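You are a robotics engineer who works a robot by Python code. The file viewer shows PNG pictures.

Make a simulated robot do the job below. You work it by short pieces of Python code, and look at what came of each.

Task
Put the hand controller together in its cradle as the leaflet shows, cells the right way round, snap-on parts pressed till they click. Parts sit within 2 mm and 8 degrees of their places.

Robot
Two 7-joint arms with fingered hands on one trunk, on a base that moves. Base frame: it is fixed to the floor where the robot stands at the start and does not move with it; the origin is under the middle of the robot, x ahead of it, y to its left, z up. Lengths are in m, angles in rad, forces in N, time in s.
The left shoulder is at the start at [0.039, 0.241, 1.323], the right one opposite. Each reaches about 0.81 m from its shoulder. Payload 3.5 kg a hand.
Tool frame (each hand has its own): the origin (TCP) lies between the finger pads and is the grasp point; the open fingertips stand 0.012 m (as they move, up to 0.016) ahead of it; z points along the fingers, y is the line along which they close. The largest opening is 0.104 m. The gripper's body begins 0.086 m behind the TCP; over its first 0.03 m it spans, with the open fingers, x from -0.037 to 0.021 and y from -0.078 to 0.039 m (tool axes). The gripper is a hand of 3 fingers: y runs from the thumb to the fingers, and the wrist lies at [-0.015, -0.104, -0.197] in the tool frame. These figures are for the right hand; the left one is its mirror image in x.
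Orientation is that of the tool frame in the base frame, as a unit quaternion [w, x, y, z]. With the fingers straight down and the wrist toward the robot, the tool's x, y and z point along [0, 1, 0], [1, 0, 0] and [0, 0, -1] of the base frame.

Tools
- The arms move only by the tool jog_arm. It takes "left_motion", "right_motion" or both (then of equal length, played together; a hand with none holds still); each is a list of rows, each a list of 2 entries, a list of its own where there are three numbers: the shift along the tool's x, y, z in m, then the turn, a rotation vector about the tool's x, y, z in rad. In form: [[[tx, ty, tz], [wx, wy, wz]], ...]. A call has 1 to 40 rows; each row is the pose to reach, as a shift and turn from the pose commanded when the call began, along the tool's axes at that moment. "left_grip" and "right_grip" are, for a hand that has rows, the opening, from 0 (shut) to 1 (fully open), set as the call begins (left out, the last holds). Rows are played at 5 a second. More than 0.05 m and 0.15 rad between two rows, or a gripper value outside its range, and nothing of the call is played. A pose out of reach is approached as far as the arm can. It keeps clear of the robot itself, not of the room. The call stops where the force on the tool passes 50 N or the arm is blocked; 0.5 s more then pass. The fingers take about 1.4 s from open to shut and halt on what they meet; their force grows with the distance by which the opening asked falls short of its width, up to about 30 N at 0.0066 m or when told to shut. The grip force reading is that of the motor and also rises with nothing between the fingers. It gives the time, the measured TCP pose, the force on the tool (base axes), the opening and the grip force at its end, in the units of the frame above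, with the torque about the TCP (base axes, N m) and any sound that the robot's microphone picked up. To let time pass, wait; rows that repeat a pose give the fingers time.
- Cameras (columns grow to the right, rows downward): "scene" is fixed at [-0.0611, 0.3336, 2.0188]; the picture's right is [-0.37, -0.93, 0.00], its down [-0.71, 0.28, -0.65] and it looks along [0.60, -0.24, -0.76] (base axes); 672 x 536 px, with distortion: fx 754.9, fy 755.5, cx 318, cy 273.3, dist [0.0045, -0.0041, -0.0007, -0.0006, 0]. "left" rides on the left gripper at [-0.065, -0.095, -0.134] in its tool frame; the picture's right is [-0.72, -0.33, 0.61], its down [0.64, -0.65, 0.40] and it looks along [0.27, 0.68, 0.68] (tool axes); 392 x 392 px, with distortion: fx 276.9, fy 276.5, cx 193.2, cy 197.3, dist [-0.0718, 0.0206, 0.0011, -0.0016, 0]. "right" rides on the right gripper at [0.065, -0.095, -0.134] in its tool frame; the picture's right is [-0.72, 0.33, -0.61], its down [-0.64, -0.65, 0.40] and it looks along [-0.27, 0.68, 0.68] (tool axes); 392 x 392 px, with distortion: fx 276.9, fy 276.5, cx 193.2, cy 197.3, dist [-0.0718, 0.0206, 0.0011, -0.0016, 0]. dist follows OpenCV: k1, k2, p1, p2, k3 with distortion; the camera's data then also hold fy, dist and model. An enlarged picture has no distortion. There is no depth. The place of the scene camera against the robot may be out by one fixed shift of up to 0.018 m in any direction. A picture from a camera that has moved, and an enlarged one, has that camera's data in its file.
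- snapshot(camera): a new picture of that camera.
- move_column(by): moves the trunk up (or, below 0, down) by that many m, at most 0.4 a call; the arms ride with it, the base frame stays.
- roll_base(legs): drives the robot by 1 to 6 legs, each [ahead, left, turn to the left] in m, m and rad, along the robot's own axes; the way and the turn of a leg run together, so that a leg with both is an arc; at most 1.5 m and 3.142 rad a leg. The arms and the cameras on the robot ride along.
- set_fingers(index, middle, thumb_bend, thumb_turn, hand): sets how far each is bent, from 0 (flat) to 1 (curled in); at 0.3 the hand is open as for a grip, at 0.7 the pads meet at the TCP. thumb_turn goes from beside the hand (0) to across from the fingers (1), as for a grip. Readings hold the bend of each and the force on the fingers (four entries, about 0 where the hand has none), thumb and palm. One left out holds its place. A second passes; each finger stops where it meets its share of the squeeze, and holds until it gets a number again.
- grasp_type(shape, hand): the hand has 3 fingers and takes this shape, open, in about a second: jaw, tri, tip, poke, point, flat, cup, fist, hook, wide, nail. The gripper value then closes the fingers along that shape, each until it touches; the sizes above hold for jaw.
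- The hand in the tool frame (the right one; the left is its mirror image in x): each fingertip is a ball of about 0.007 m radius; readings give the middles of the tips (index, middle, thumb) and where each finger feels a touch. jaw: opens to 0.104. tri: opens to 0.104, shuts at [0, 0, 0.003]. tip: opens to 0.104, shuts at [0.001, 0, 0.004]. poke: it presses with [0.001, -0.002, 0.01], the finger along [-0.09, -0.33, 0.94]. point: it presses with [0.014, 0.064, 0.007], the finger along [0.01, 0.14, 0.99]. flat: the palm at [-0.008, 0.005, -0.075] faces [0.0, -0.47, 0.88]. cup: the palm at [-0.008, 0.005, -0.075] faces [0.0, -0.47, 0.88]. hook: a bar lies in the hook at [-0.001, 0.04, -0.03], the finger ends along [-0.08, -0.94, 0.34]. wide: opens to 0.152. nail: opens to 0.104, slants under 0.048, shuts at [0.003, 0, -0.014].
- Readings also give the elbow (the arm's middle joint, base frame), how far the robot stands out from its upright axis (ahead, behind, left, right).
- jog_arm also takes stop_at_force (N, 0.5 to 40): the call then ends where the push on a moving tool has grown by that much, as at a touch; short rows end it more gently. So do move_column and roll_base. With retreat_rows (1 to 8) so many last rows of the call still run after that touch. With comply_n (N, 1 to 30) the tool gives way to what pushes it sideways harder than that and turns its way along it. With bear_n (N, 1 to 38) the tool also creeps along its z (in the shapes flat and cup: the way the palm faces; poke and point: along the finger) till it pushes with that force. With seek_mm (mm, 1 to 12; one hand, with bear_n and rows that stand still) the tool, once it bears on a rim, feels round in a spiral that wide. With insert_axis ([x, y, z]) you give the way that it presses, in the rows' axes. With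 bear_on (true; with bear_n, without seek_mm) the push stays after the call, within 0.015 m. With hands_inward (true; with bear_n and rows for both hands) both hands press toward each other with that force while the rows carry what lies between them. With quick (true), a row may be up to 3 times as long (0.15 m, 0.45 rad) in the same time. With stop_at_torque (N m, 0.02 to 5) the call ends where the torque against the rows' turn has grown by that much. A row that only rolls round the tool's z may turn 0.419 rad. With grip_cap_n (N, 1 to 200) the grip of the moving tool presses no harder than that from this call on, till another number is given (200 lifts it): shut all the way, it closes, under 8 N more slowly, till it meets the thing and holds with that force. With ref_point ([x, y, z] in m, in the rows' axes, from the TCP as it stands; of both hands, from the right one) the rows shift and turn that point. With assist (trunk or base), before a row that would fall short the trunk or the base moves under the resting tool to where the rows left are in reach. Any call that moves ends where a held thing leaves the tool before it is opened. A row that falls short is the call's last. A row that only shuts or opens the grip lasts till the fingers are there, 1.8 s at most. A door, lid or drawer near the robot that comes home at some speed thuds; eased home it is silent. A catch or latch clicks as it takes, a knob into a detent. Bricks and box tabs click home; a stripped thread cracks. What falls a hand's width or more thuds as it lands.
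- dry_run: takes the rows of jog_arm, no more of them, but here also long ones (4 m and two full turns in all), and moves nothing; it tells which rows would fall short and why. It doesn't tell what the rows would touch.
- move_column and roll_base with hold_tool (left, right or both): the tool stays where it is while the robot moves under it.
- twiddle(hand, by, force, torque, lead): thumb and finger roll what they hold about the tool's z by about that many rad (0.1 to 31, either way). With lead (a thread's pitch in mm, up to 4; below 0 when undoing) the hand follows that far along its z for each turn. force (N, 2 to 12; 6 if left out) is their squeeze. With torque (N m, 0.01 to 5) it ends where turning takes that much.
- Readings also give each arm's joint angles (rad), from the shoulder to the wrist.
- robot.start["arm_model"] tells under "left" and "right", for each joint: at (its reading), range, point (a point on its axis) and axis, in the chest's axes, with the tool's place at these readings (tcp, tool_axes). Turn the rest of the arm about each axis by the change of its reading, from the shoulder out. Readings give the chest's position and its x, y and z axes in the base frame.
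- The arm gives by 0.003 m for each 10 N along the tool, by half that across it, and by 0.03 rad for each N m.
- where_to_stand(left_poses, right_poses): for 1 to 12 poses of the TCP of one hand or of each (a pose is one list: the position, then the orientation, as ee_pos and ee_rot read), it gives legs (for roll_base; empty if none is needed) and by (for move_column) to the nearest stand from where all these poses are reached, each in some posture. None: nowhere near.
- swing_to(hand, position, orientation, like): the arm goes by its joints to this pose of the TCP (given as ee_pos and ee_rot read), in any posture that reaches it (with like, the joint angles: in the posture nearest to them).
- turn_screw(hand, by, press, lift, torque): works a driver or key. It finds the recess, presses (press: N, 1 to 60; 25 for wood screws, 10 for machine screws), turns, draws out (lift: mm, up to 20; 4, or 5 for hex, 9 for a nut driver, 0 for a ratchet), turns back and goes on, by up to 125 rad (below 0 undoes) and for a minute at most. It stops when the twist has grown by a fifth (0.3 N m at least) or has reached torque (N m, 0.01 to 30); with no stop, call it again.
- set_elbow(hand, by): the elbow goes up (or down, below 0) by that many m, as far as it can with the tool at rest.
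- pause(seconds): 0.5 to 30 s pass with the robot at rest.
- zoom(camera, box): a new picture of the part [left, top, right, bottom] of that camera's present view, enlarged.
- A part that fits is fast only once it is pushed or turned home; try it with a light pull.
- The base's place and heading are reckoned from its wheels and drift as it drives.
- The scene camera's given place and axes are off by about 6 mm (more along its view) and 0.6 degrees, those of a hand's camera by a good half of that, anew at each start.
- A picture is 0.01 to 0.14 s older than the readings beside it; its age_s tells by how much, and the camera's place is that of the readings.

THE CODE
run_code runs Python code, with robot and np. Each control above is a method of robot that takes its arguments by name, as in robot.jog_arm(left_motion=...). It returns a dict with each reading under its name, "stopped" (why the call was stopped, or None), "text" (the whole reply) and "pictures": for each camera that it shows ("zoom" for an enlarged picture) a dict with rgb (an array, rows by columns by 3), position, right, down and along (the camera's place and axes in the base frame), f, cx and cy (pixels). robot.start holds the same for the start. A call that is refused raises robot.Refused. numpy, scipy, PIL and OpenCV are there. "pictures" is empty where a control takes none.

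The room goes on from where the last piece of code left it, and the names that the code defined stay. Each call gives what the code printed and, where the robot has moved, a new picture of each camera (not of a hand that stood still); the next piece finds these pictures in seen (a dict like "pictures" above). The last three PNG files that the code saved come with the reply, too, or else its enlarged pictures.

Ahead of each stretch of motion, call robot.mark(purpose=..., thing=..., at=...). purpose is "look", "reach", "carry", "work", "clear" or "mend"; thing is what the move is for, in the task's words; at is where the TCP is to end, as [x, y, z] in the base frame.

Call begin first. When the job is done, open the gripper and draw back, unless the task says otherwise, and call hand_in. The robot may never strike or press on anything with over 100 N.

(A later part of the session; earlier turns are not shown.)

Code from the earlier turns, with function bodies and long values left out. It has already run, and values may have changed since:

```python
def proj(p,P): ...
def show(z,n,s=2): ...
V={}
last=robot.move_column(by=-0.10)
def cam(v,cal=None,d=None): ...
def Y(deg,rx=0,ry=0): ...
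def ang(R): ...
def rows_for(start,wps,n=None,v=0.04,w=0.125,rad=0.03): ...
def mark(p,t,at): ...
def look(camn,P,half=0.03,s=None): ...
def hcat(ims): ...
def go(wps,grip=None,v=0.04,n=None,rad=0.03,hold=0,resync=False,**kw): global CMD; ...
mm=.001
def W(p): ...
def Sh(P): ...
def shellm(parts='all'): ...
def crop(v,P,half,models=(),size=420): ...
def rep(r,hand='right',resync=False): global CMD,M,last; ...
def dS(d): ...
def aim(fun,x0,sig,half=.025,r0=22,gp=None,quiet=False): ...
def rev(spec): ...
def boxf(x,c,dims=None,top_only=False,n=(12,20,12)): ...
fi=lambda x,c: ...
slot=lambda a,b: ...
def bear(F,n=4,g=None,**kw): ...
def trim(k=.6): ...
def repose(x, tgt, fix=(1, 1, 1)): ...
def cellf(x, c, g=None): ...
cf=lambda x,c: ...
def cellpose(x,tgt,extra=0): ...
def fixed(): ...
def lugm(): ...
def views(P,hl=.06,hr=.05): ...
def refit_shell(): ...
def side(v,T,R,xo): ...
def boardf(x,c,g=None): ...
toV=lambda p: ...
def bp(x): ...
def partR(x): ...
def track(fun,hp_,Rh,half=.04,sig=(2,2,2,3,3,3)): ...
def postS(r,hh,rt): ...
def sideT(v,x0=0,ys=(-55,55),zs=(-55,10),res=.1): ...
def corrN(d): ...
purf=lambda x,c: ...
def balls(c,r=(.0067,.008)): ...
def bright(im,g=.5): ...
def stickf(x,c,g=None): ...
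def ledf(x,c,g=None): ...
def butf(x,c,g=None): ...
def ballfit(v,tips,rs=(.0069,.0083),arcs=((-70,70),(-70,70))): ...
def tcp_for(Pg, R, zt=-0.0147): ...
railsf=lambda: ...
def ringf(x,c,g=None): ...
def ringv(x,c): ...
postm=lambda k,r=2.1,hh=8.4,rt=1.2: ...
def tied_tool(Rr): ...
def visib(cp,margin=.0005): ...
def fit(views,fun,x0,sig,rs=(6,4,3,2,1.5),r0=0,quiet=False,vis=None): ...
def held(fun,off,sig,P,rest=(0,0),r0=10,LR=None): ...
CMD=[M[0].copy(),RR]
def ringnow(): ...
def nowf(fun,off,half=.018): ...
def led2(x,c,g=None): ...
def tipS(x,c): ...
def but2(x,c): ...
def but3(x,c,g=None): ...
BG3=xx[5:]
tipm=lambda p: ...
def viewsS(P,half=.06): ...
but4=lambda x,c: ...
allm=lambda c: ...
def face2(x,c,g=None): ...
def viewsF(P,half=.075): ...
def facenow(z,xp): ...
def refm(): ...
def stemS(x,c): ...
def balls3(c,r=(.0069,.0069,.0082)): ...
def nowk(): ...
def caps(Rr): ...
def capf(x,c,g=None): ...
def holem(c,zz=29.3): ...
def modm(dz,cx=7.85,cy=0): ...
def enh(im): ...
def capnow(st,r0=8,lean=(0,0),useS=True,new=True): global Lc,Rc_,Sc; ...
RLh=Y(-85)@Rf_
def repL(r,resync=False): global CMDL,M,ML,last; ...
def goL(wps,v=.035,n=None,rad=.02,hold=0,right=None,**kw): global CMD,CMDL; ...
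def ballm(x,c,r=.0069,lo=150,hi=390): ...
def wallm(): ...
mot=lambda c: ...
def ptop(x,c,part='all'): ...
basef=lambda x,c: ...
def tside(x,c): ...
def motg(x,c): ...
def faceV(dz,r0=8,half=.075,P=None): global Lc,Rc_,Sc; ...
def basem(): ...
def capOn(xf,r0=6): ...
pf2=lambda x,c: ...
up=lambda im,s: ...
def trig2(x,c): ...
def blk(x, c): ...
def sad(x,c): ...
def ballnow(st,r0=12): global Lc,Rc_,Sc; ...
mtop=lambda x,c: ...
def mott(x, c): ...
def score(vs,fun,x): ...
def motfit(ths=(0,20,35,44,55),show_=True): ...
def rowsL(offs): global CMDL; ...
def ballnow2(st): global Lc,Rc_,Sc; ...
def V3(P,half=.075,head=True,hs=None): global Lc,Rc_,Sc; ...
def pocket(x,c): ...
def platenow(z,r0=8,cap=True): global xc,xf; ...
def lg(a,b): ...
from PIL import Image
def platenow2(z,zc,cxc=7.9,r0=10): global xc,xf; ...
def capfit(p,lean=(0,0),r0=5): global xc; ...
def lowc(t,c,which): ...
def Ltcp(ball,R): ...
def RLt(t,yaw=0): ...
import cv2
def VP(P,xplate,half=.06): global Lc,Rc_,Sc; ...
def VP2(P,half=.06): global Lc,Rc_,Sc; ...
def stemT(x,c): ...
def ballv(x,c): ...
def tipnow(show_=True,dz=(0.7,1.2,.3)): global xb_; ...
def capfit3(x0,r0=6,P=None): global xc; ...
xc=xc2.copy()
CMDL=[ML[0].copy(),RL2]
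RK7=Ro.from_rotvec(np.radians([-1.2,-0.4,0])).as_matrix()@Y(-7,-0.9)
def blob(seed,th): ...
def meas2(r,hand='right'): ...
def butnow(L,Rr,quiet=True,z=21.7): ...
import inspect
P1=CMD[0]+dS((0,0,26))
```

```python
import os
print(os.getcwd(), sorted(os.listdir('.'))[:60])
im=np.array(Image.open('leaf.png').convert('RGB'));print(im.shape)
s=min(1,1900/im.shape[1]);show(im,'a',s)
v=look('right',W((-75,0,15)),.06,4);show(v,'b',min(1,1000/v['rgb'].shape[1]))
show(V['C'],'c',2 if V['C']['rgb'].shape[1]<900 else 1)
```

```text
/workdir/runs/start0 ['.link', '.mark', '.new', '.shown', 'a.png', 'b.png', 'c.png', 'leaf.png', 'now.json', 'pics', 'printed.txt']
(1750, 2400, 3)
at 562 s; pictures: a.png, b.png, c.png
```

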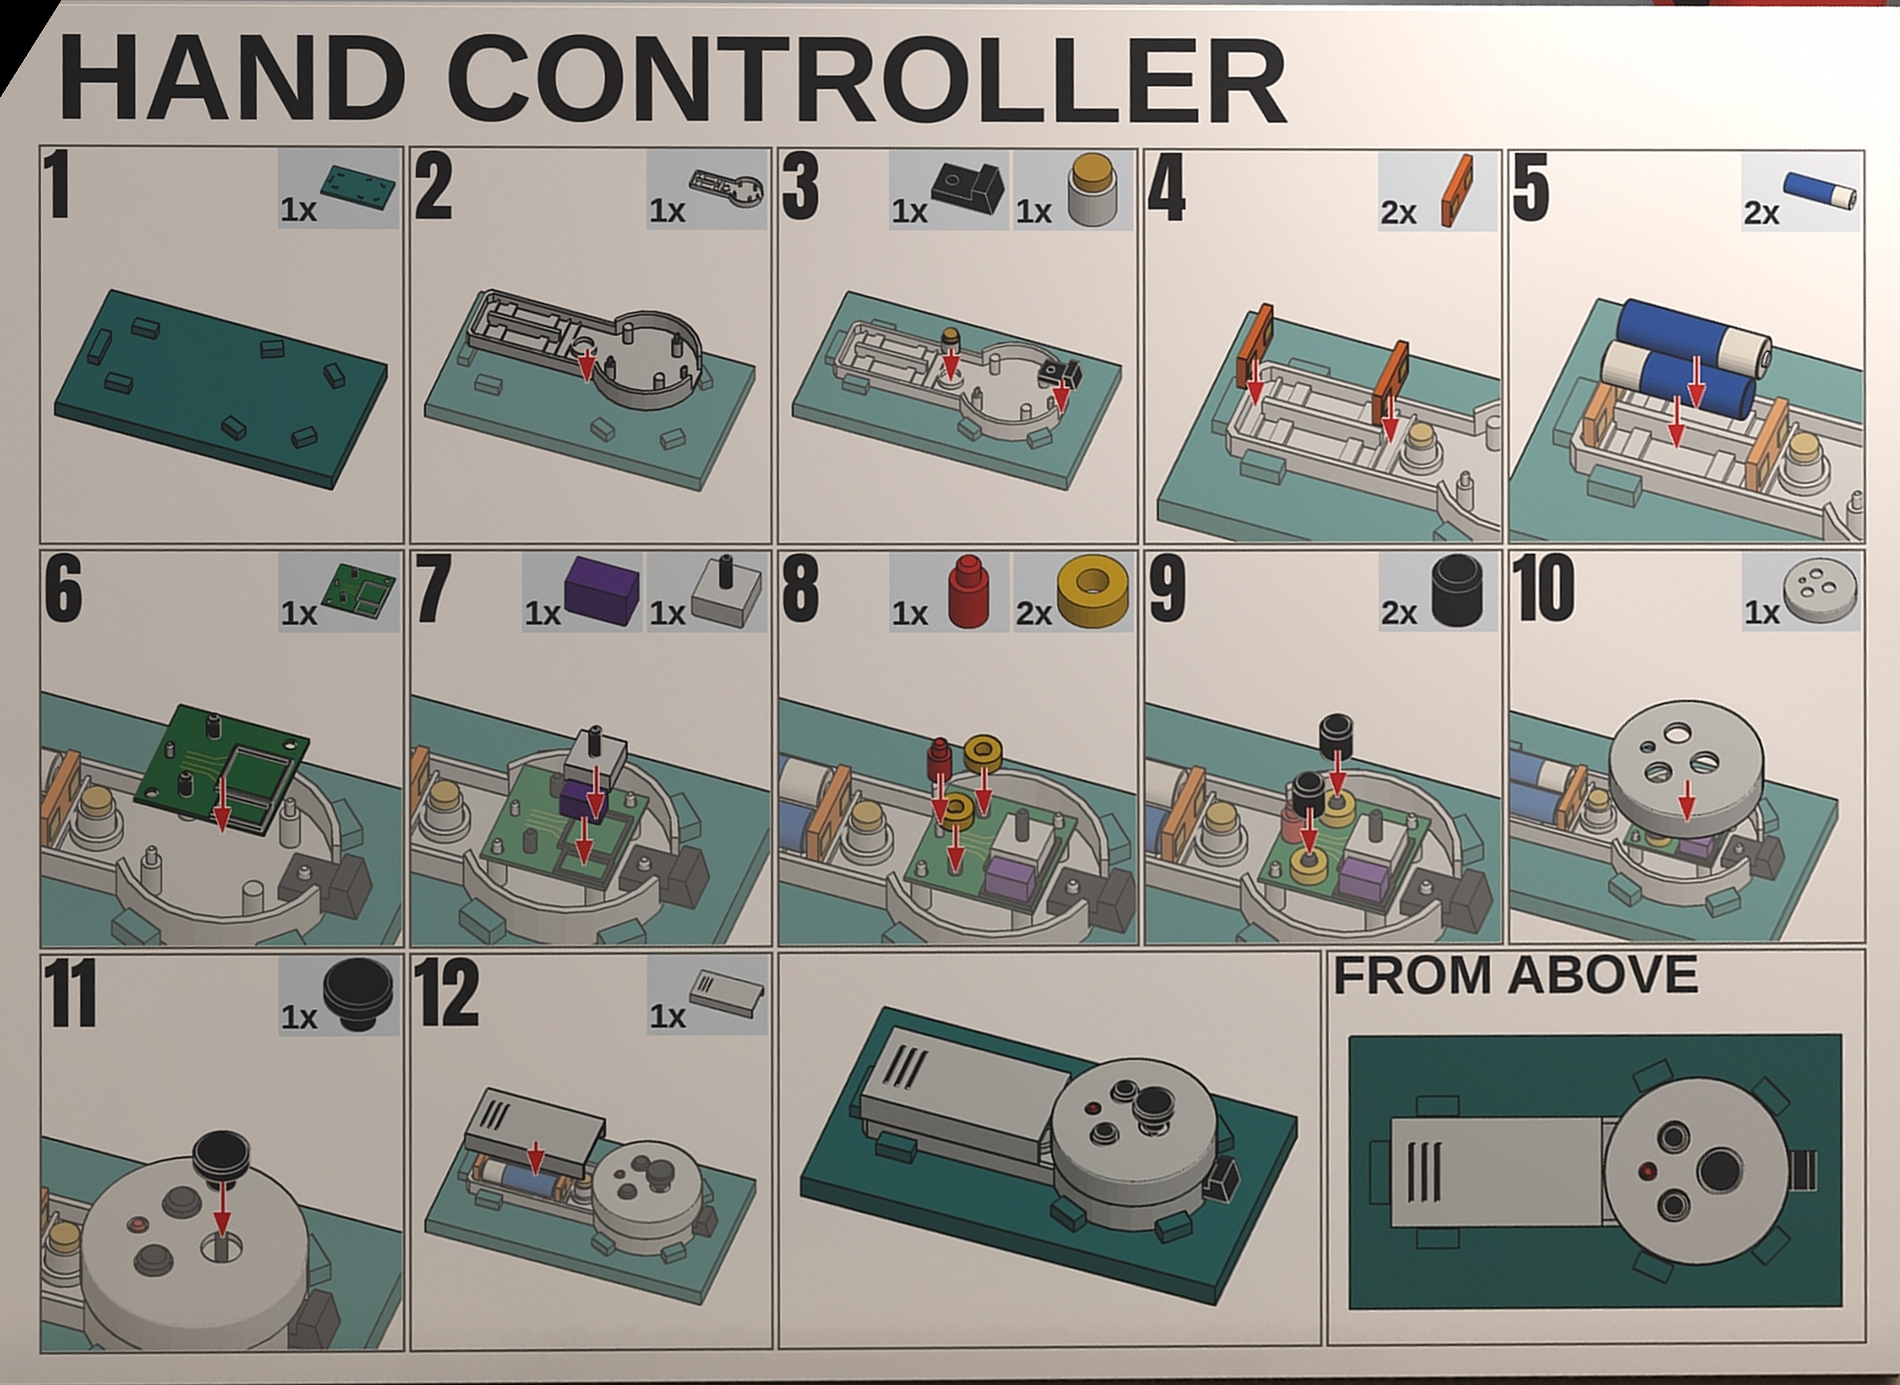

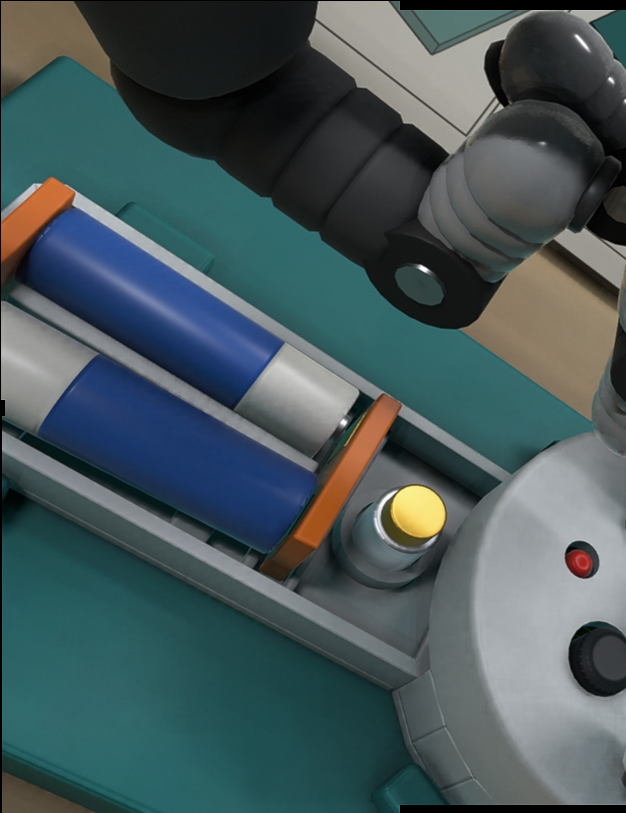

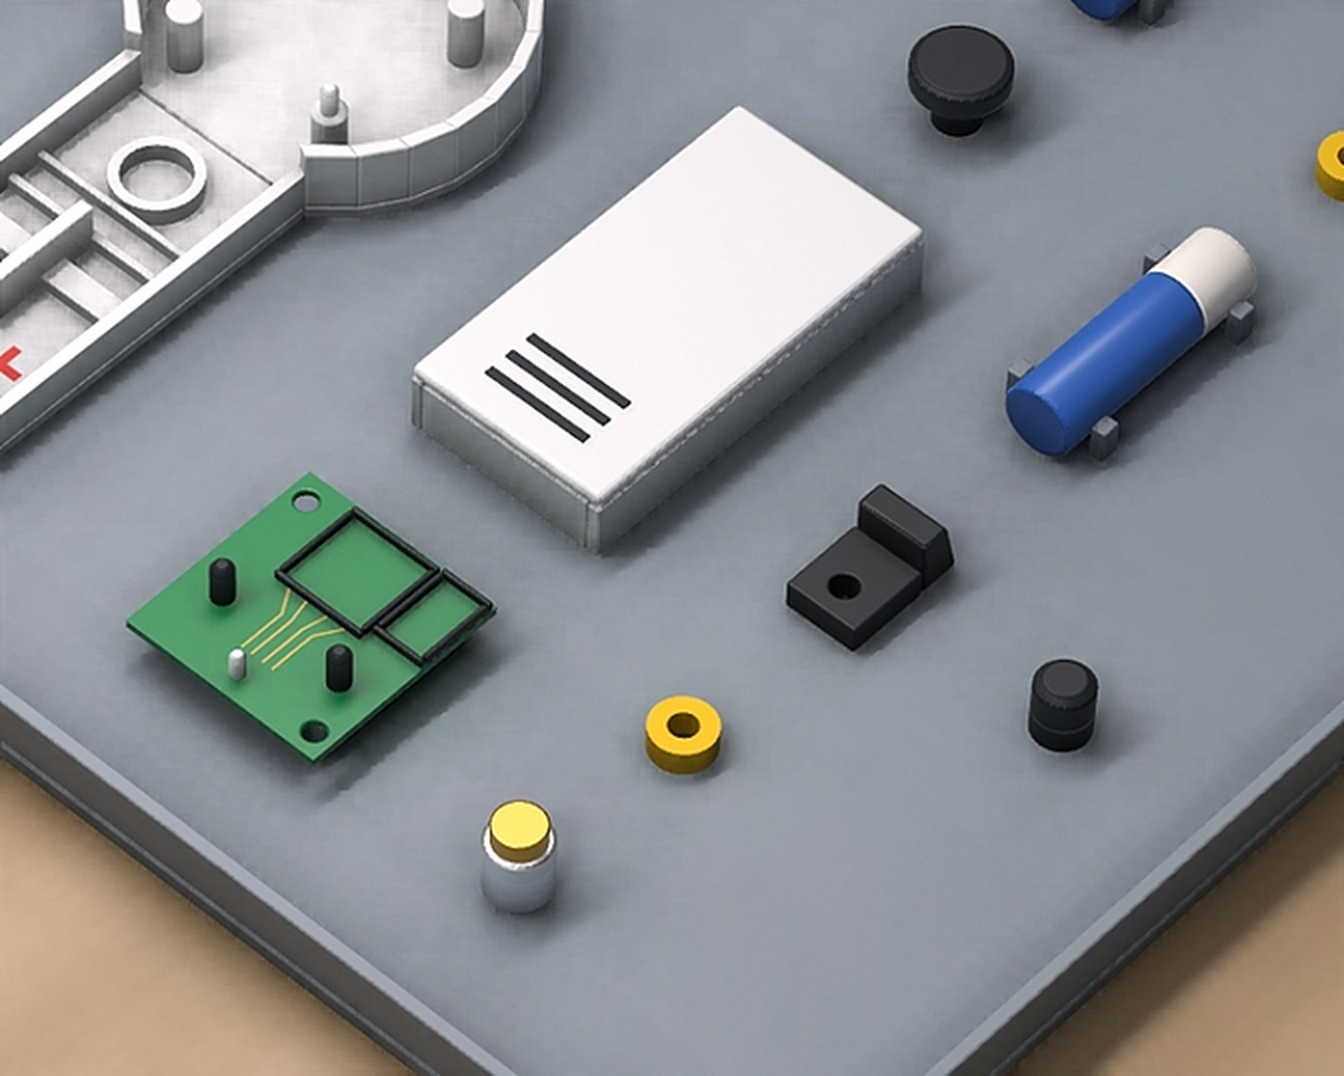

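```python
def backp(c,uv,z):
    d=np.array(c['along'])+(uv[0]-c['cx'])/c['f']*np.array(c['right'])+(uv[1]-c['cy'])/c['f']*np.array(c['down']);o=np.array(c['position'])
    return o+d*(z-o[2])/d[2]
c=cam(V['C']);print(V['C']['rgb'].shape,V['C']['cam'],c['position'])
cs=np.array([backp(c,np.array(p)/2,.8652+.0115) for p in [(739,108),(921,232),(597,497),(415,370)]])*1000;print(cs.round(1),cs.mean(0))
print([np.linalg.norm(cs[i]-cs[(i+1)%4]).round(1) for i in range(4)])
x0=np.r_[cs.mean(0)[:2],865.2,0,0,0,80,42,11.5]
xcv=fit([V['C']],lambda x,c:boxf(x,c),x0,[3,3,.3,3,.2,.2,2,2,2],r0=4)
ims=[crop(V['C'],xcv[:3]*mm+[0,0,.006],.05,[lambda c:boxf(xcv,c)],900)]
for k in ['R17','R21','R22','R23','R16','R15','R14']:
    c=cam(V[k]);uv=proj(c,xcv[:3]*mm);print(k,V[k]['rgb'].shape,np.round(c['position'],3),uv.round())
ims.append(crop(V['R17'],xcv[:3]*mm+[0,0,.006],.05,[lambda c:boxf(xcv,c)],900))
show(hcat(ims),'a',1)
```

```text
(538, 672, 3) scene [0.0802 0.3362 2.0116]
[[ 734.2 -465.7  876.7]
 [ 693.4 -465.4  876.7]
 [ 694.4 -385.5  876.7]
 [ 734.6 -385.3  876.7]] [ 714.1366 -425.5018  876.7   ]
[np.float64(40.8), np.float64(79.9), np.float64(40.2), np.float64(80.4)]
fit [ 714.48 -425.81  865.21   -0.23   -0.06    0.01   80.99   41.8    11.26] +- [0.25 0.3  0.3  0.19 0.19 0.19 0.25 0.19 0.35] w [0.68]
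R17 (1055, 1169, 3) [ 0.743 -0.541  1.035] [ 727. 1015.]
R21 (653, 656, 3) [ 0.559 -0.512  1.012] [-489. -864.]
R22 (652, 654, 3) [ 0.609 -0.553  1.006] [-1443. -1017.]
R23 (979, 984, 3) [ 0.7   -0.464  1.038] [-1212.   663.]
R16 (1053, 926, 3) [ 0.7   -0.527  1.031] [-1150.   222.]
R15 (572, 573, 3) [ 0.558 -0.352  1.028] [386.  81.]
R14 (566, 567, 3) [ 0.557 -0.349  1.008] [469.  23.]
at 562 s; pictures: a.png
```

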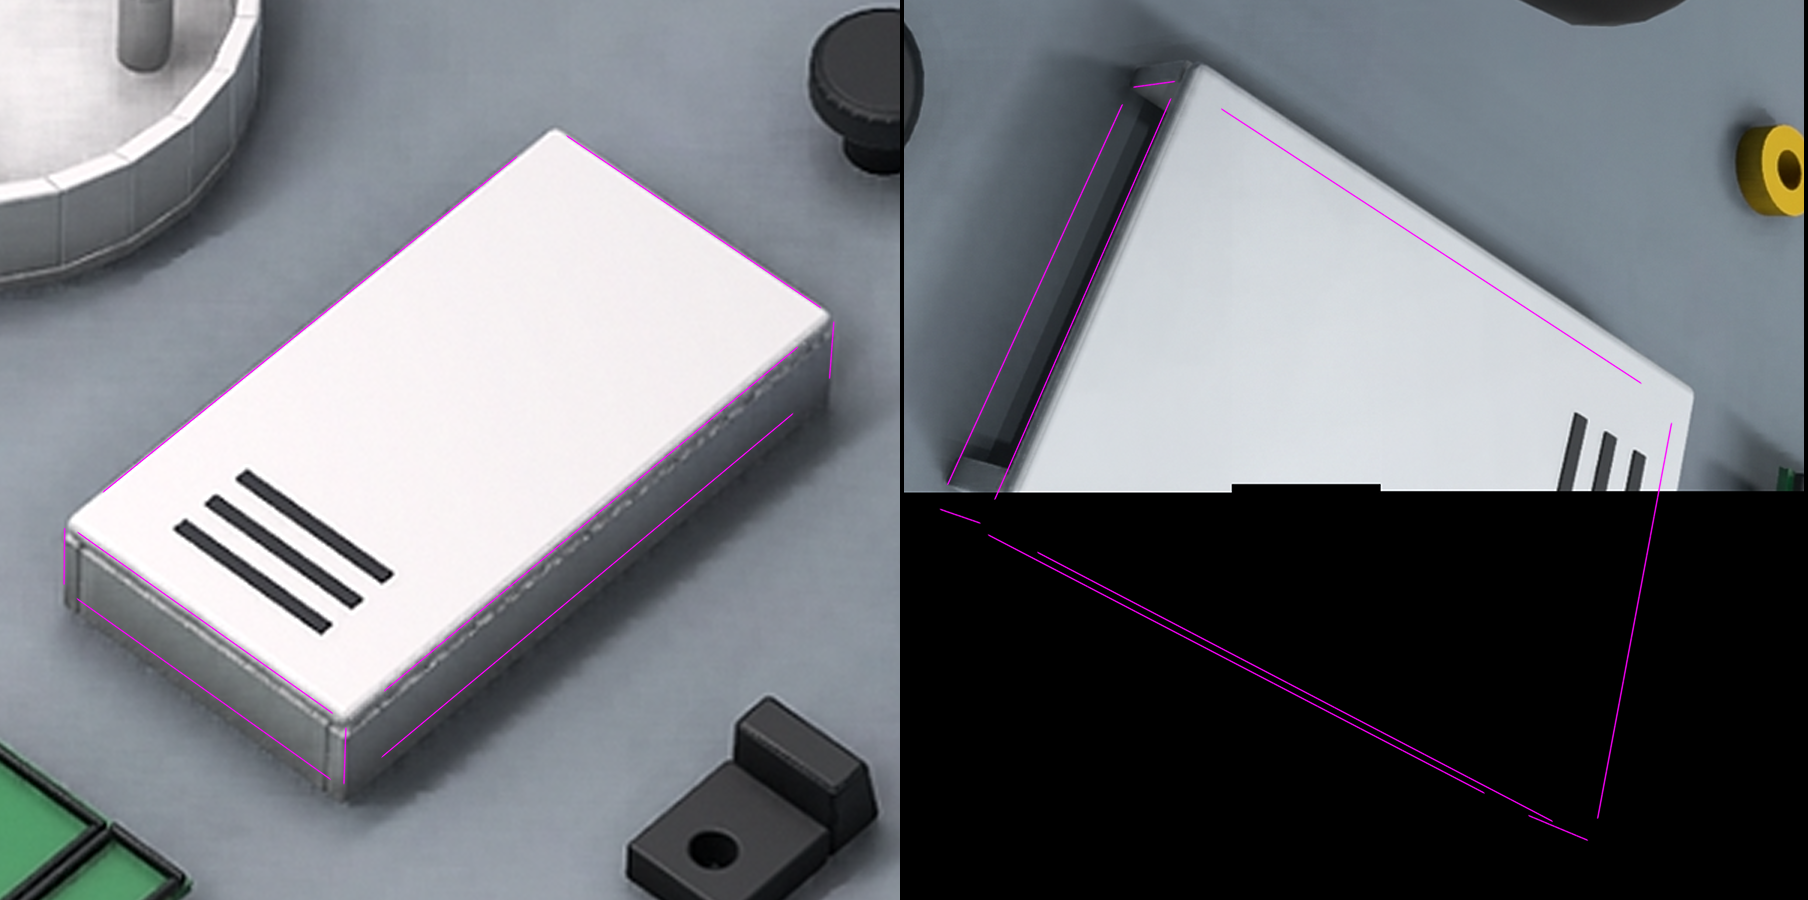

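```python
x0=np.r_[713,-425,865.2,0,0,0,81.5,42,14]
xcv=fit([V['C']],lambda x,c:boxf(x,c),x0,[3,3,.3,3,.2,.2,2,2,1],r0=4,rs=(3,2,1.5))
x17=fit([V['R17']],lambda x,c:boxf(x,c,dims=xcv[6:9]),xcv[:6]+[1.5,-1.5,0,0,0,0],[3,3,.5,1,.2,.2],r0=25)
ims=[crop(V['C'],xcv[:3]*mm+[0,0,.006],.05,[lambda c:boxf(xcv,c)],900),bright(crop(V['R17'],x17[:3]*mm+[0,-.02,.006],.04,[lambda c:boxf(x17,c,dims=xcv[6:9])],900),.6)]
show(hcat(ims),'a',1)
k=2400/1900
def lc(a,b,c_,d,s): return cv2.resize(im[int(b*k):int(d*k),int(a*k):int(c_*k)],None,fx=s,fy=s,interpolation=cv2.INTER_CUBIC)
show(hcat([lc(440,1070,700,1280,3),lc(840,1000,1130,1220,2.4)]),'b',1)
show(lc(1340,1025,1850,1320,2.9),'c',1)
```

```text
fit [ 712.94 -423.86  865.19   -0.15   -0.02    0.05   80.94   41.56   14.12] +- [0.23 0.27 0.3  0.19 0.19 0.19 0.25 0.19 0.29] w [0.72]
fit [ 712.44 -425.98  865.45   -0.31    0.      0.01] +- [0.11 0.21 0.29 0.12 0.19 0.15] w [0.27]
at 562 s; pictures: a.png, b.png, c.png
```

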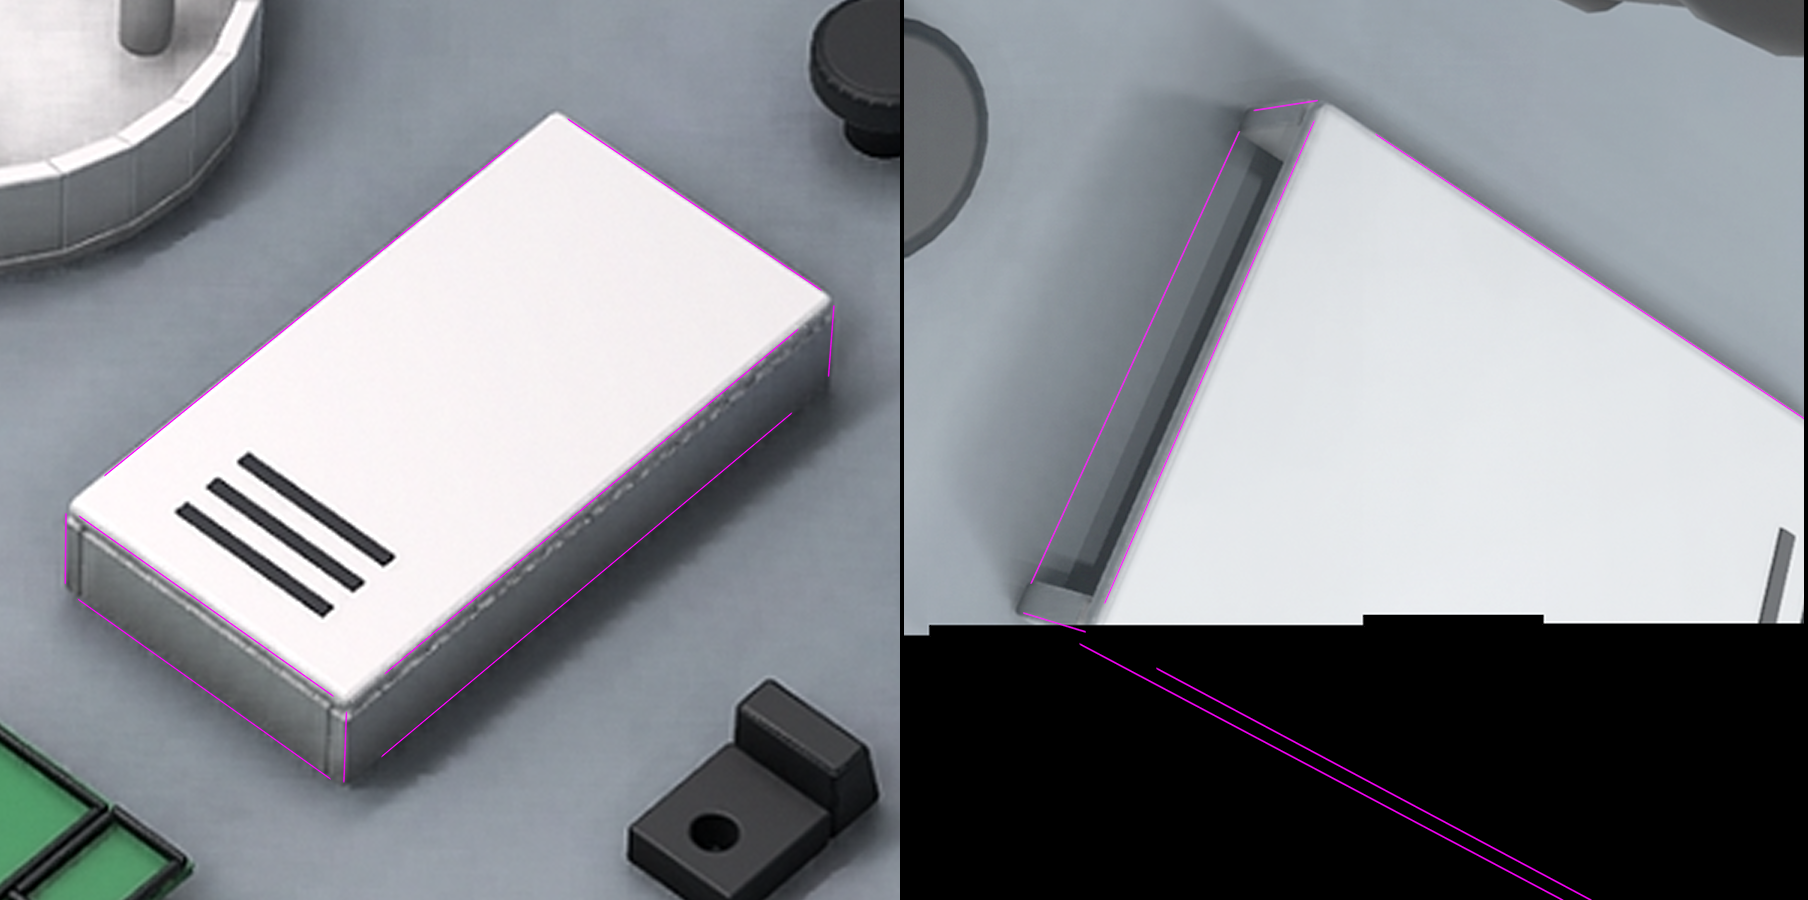

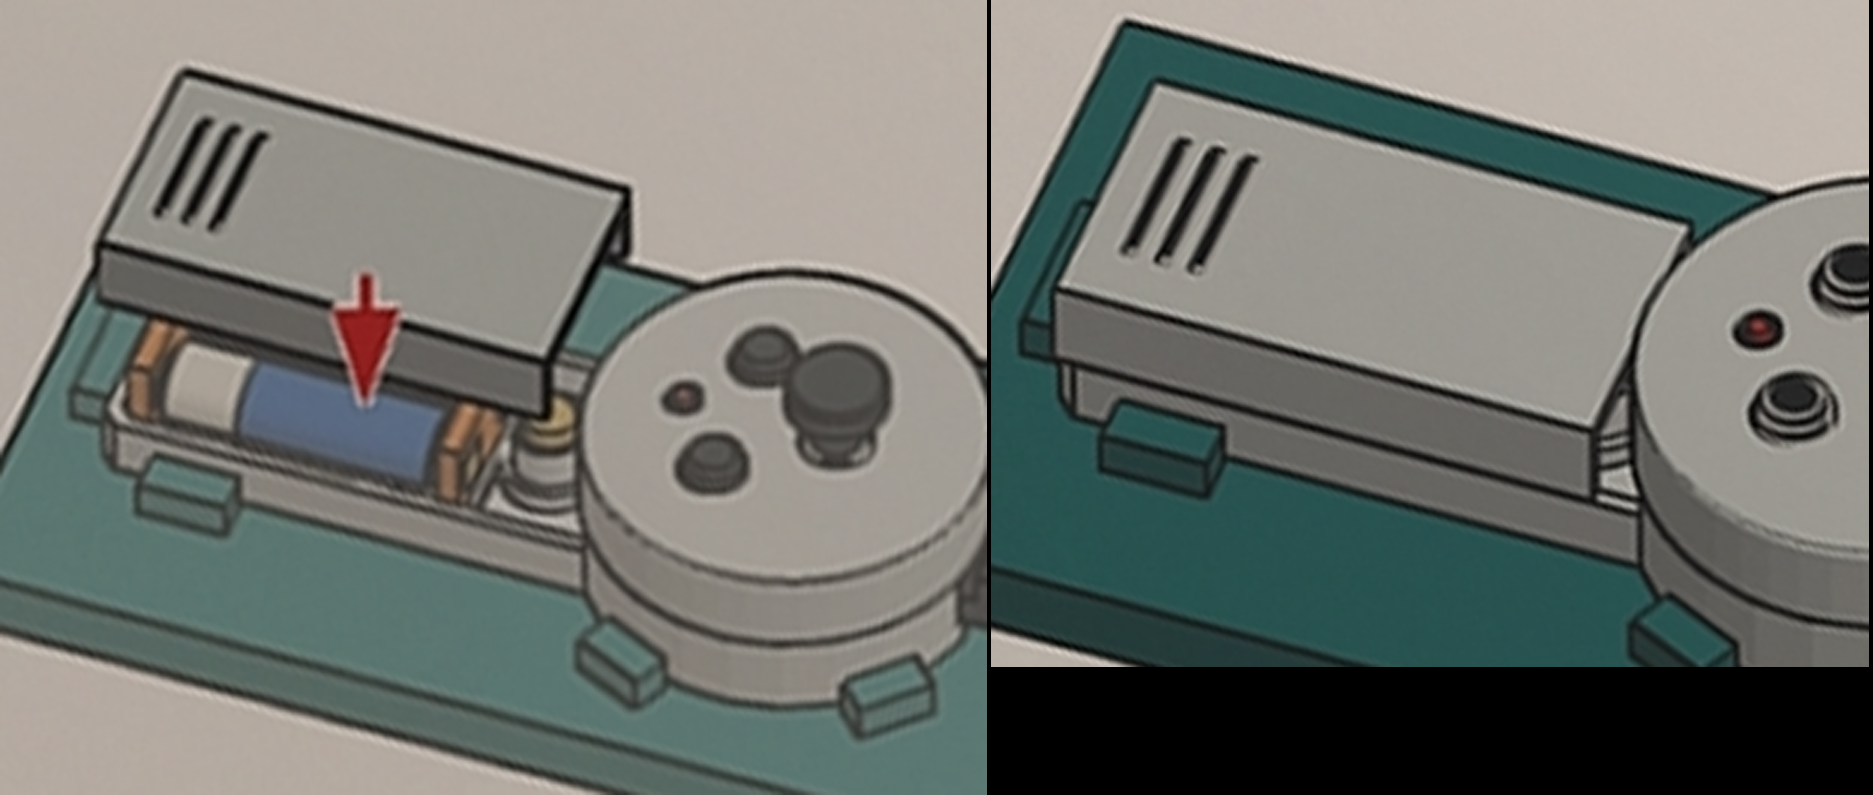

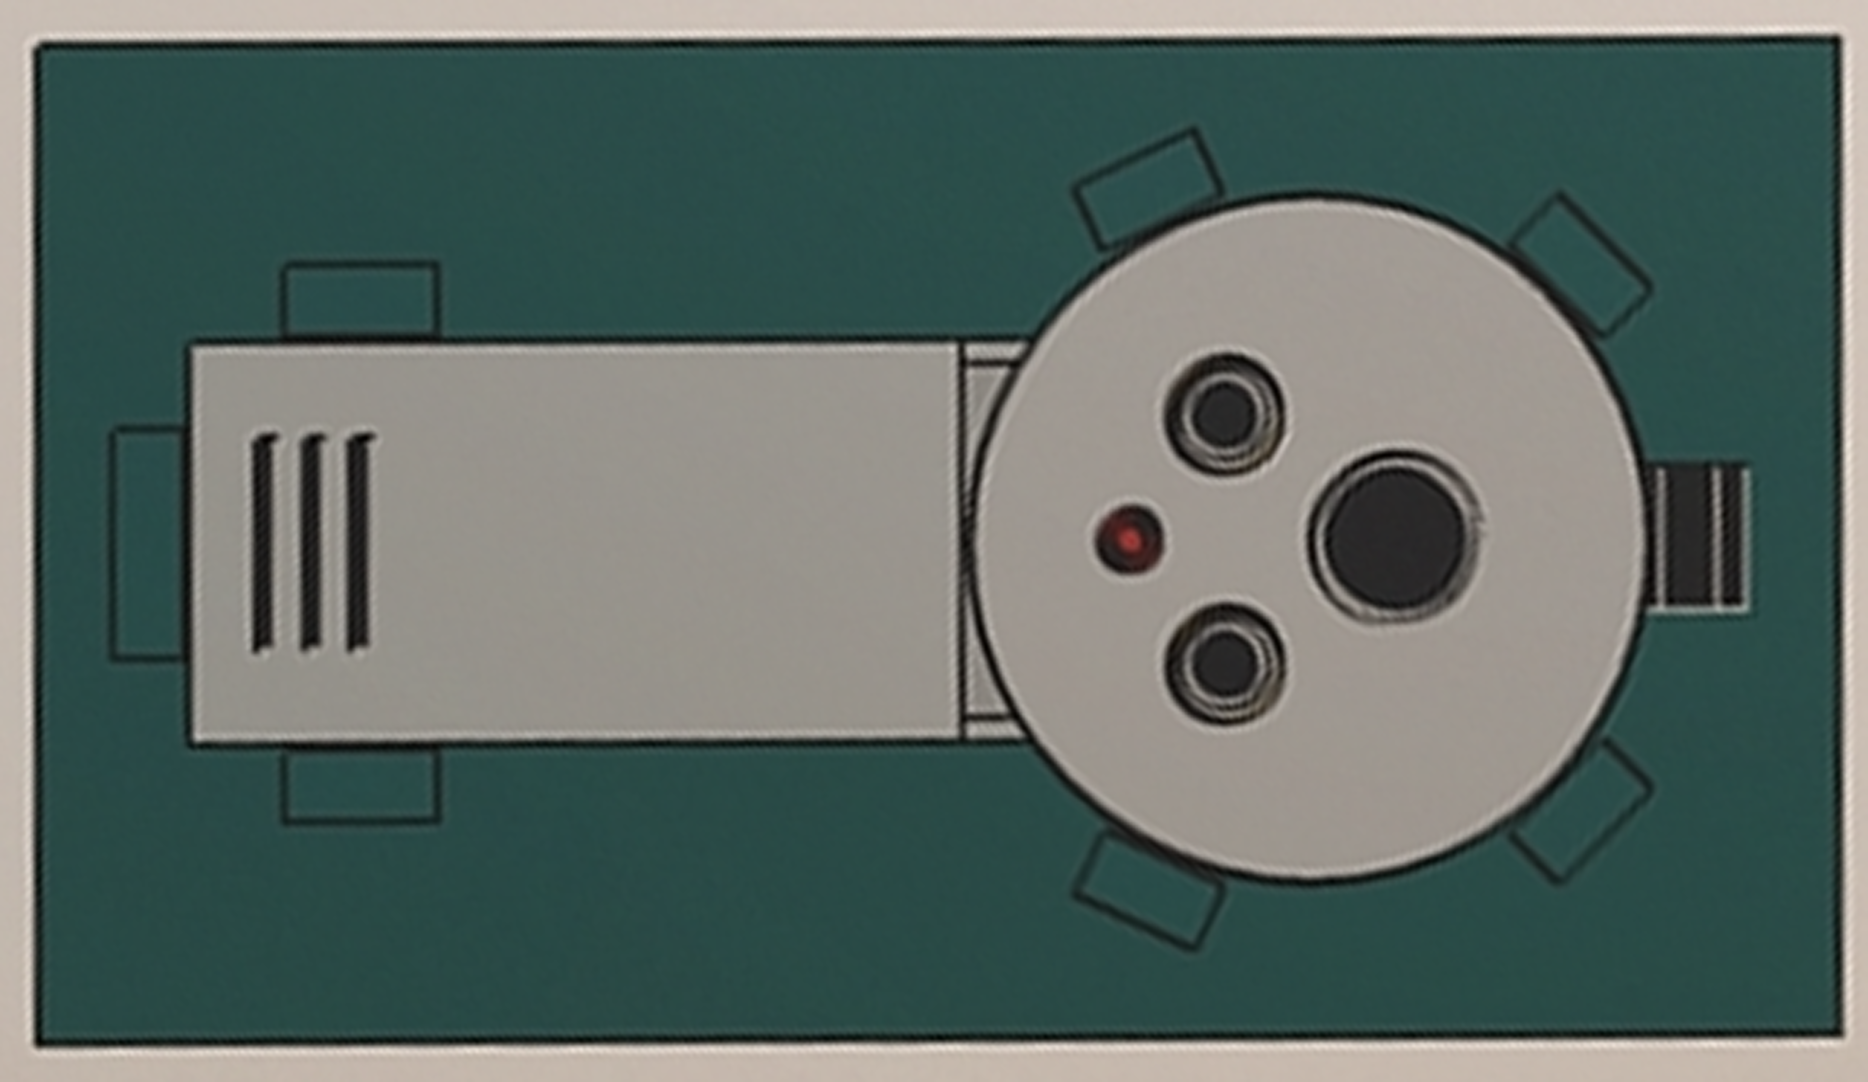

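```python
CD=(81.6,41.8,14.1)
Ph=np.array([.7130,-.4250,.902])
wr=[(CMD[0]+dS((14,0,22)),CMD[1]),(np.array([.685,-.20,.955]),Y(-4)),(np.array([.705,-.36,.945]),Y(0)),(Ph+[0,.004,.014],Y(0)),(Ph,Y(0))]
wl=[(CMDL[0]+[0,.02,.008],CMDL[1]),(np.array([.695,.10,.938]),RLh),(np.array([.70,.165,.915]),RLh)]
rr=rows_for(CMD,wr,v=.035,rad=.03);n=len(rr);rl=rows_for(CMDL,wl,n=n,rad=.03);print(n)
print(robot.dry_run(left_motion=rl,right_motion=rr)['text'][:600])
print(ang(CMDL[1]),ang(RLh))
```

```text
13
every row is in reach
left fingertips at the last pose, as now bent (base frame): [[0.566, 0.438, 0.913], [0.57, 0.463, 0.957], [0.558, 0.453, 0.953]]
right fingertips at the last pose, as now bent (base frame): [[0.845, -0.077, 0.897], [0.852, -0.092, 0.897], [0.802, -0.103, 0.898]]
[-85.94 -47.24  -7.29] [-85.   -19.29  -5.26]
at 562 s; pictures: scene
```

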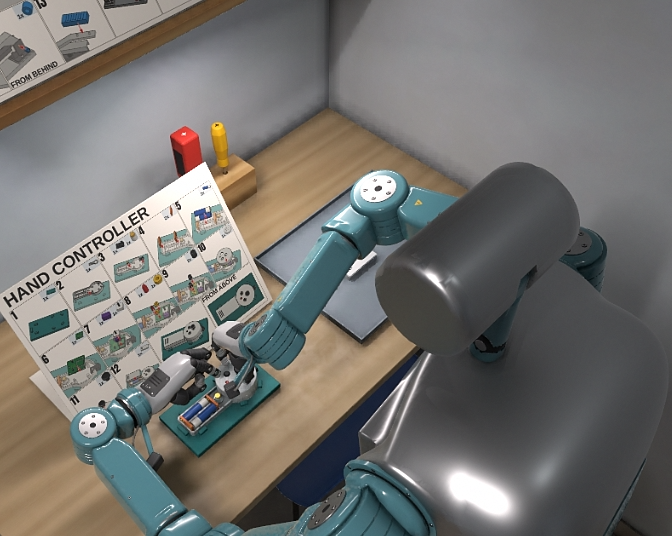

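```python
mark('reach','battery cover',[.713,-.425,.8785])
rr=rows_for(CMD,wr,n=17,rad=.02);rl=rows_for(CMDL,wl,n=17,rad=.03)
print(np.round(np.array([r_[0] for r_ in rr[:5]])*1000,1).tolist())
r=robot.jog_arm(left_motion=rl,right_motion=rr,right_grip=.55)
CMD=[Ph.copy(),Y(0)];CMDL=[wl[-1][0].copy(),RLh]
rep(r,resync=bool(r['stopped']));repL(r,resync=bool(r['stopped']))
cov=lambda x,c:boxf(x,c,dims=CD)
v,xk,d=aim(cov,[712.8,-425.5,865.3,-.2,0,0],[3,3,.4,1.5,.2,.2],half=.055,r0=22)
print(d*1000)
show(bright(crop(v,xk[:3]*mm+[0,0,.007],.055,[lambda c:cov(xk,c)],1100),.7),'a',1)
```

```text
[[-6.1, 1.0, -9.3], [-23.6, 4.4, -21.6], [-47.5, 9.5, -24.3], [-71.4, 14.7, -26.3], [-95.4, 20.0, -28.2]]
t 565.9 meas [712.4, -426.9, 900.4] [-0.4, 0.0, -0.2] cmd [713.0, -425.0, 902.0] F [-0.7, -0.1, -0.1] open 0.0565 grip 0.2 [0.0, 0.0, 0.1, 0.1, 0.0, 0.0]
   tips [[5.8, 34.7, 3.7], [-10.3, 35.2, 4.0], [0.2, -37.1, 2.3]] touch [] q [1.55, 1.25, -1.87, 2.11, 0.64, -0.97, 1.32]
t 565.9 L meas [697.5, 166.2, 915.8] [-84.8, -19.3, -5.2] cmd [700.0, 165.0, 915.0] F [0.3, -0.9, -0.6] [0.0, 0.0, 0.0, 0.1, 0.0, 0.0] | R [712.4, -426.9, 900.4] [-0.7, -0.1, -0.1]
   tips [[-2.6, -0.4, 3.4], [8.9, -3.9, -47.0], [-6.1, -3.7, -40.7]] touch []
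fit [ 713.53 -424.91  865.44   -0.1     0.15    0.17] +- [0.17 0.05 0.26 0.09 0.17 0.13] w [0.42]
[  1.1123   2.0263 -34.9156]
at 566 s; pictures: scene, right, left, a.png
```

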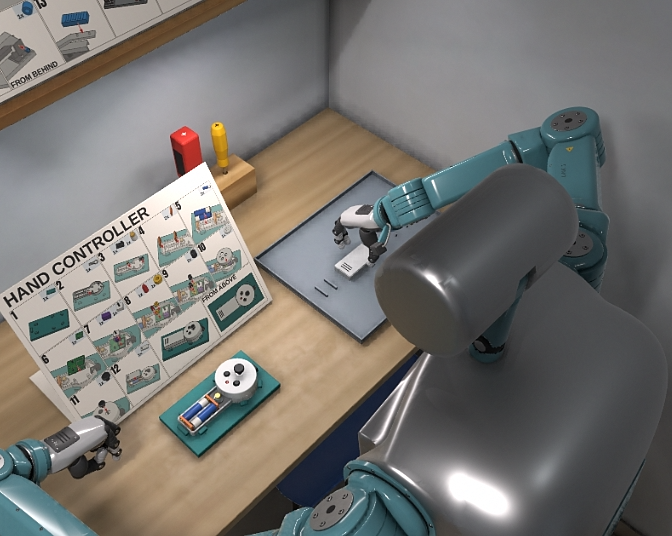

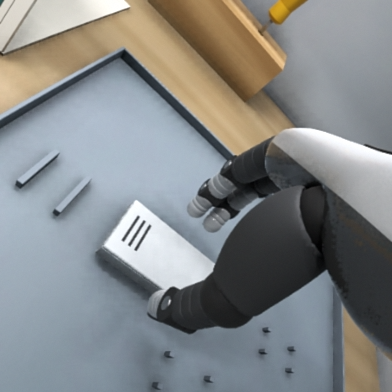

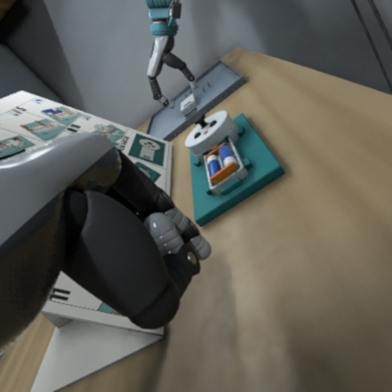

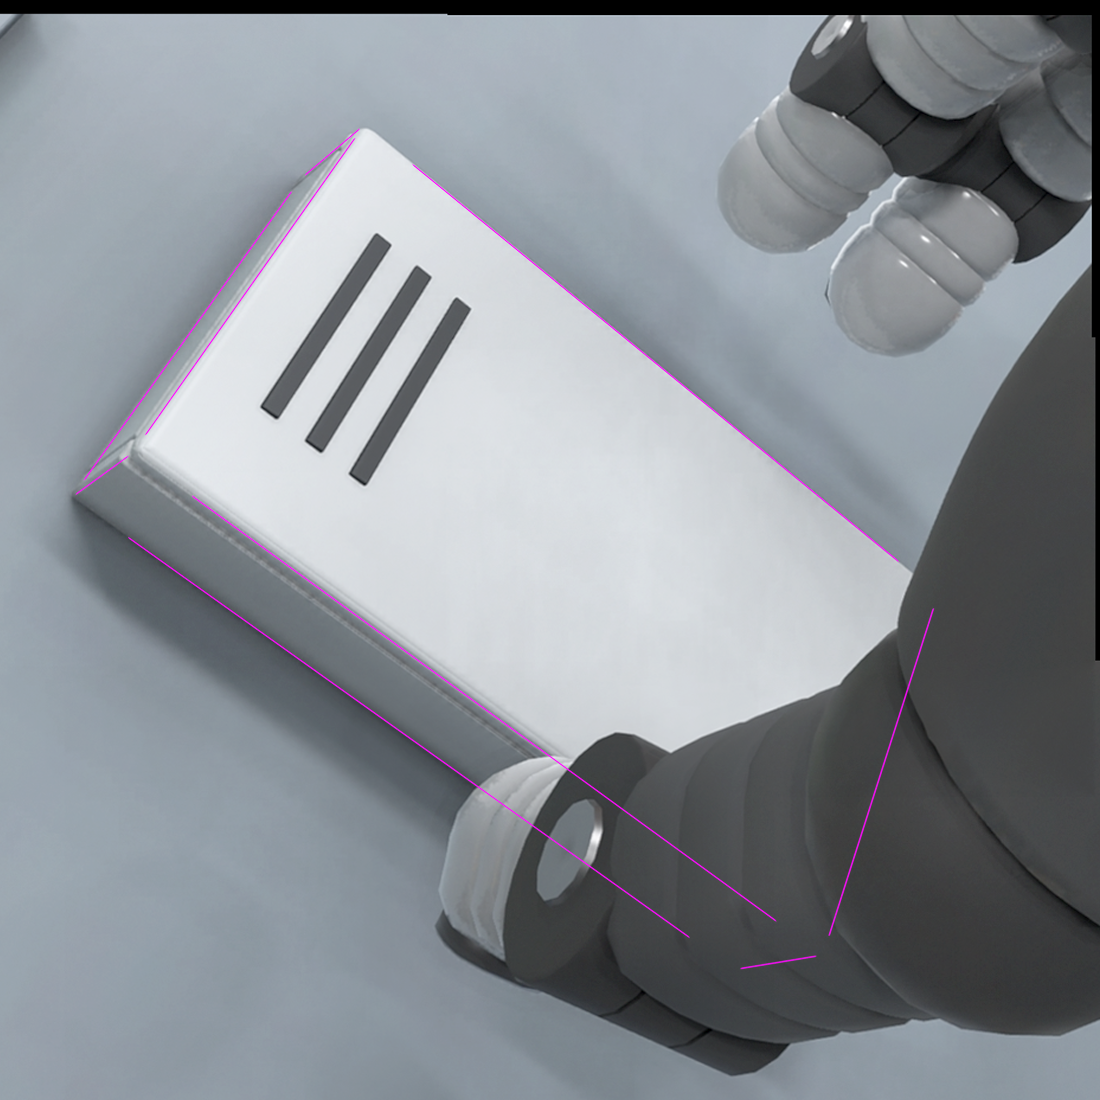

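```python
Pg=CMD[0]+np.array([.0008,.0022,0]);Pg[2]=.8790
r=go([(Pg+[0,0,.012],Y(0.2)),(Pg,Y(0.2))],v=.006,rad=.004,hold=1,stop_at_force=4)
v,xk2,d=aim(cov,xk,[2,2,.4,1.,.2,.2],half=.055,r0=10)
print(d*1000)
```

```text
t 567.4 meas [711.6, -423.3, 877.4] [0.2, -0.1, -0.1] cmd [713.8, -422.8, 879.0] F [0.4, -0.2, -0.4] open 0.0565 grip 0.1 [0.0, 0.0, 0.0, 0.0, 0.1, 0.1]
   tips [[5.8, 34.7, 3.7], [-10.3, 35.2, 4.0], [0.2, -37.1, 2.3]] touch [] q [1.49, 1.22, -1.88, 2.08, 0.57, -0.94, 1.36]
fit [ 712.94 -424.89  865.31   -0.13   -0.01    0.21] +- [0.2  0.06 0.26 0.09 0.17 0.13] w [0.4]
[  1.3364  -1.6135 -12.0659]
at 567 s; pictures: scene, right, 6063_zoom.png, 6064_zoom.png, 6065_zoom.png
```

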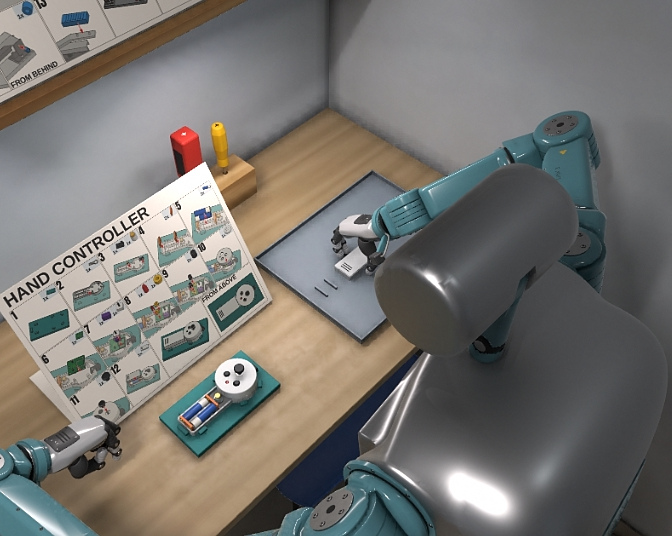

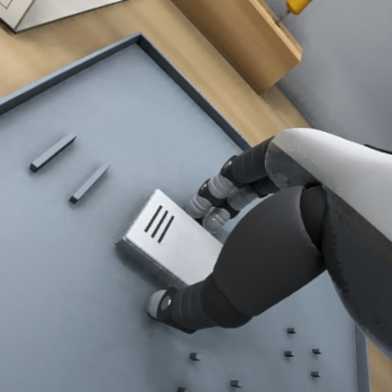

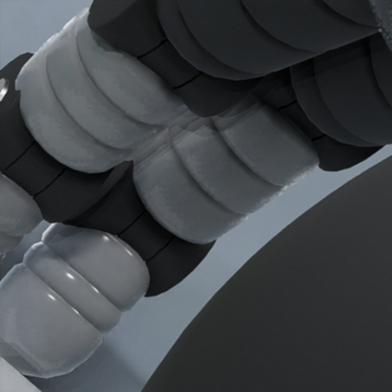

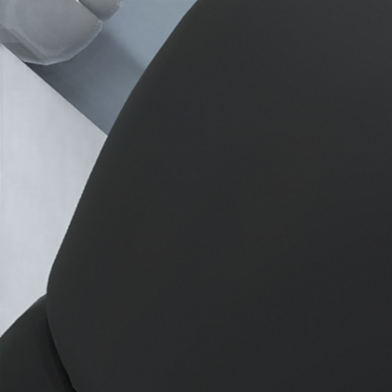

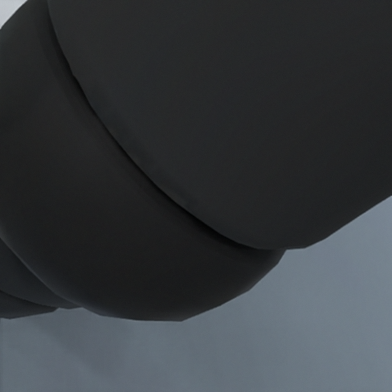

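```python
r=go([(CMD[0]+[.0008,0,.0009],CMD[1])],grip=0,n=2,hold=4,grip_cap_n=10)
v,xk3,d=aim(cov,xk2,[2,2,.6,1.5,1,1],half=.055,r0=12)
print(d*1000)
show(bright(crop(v,xk3[:3]*mm+[0,0,.007],.055,[lambda c:cov(xk3,c)],1000),.7),'a',1)
```

```text
t 569.4 meas [711.6, -423.5, 877.4] [0.2, -0.1, -0.1] cmd [714.6, -422.8, 879.9] F [-0.0, -0.1, -0.3] open 0.0372 grip 9.7 [5.6, 3.9, 0.0, 0.0, 9.7, 0.1]
   tips [[5.9, 24.2, 3.8], [-11.0, 24.0, 3.9], [0.0, -28.7, 3.3]] touch [[6.4, 19.3, 3.8], [-11.4, 19.5, 4.6], [-0.3, -22.6, 2.6]] q [1.49, 1.22, -1.88, 2.08, 0.57, -0.94, 1.36]
fit [ 712.76 -424.49  865.61   -0.33    1.      0.52] +- [0.48 0.11 0.54 0.13 0.61 0.19] w [0.32]
[  1.1315  -0.9898 -11.7966]
at 569 s; pictures: scene, right, a.png
```

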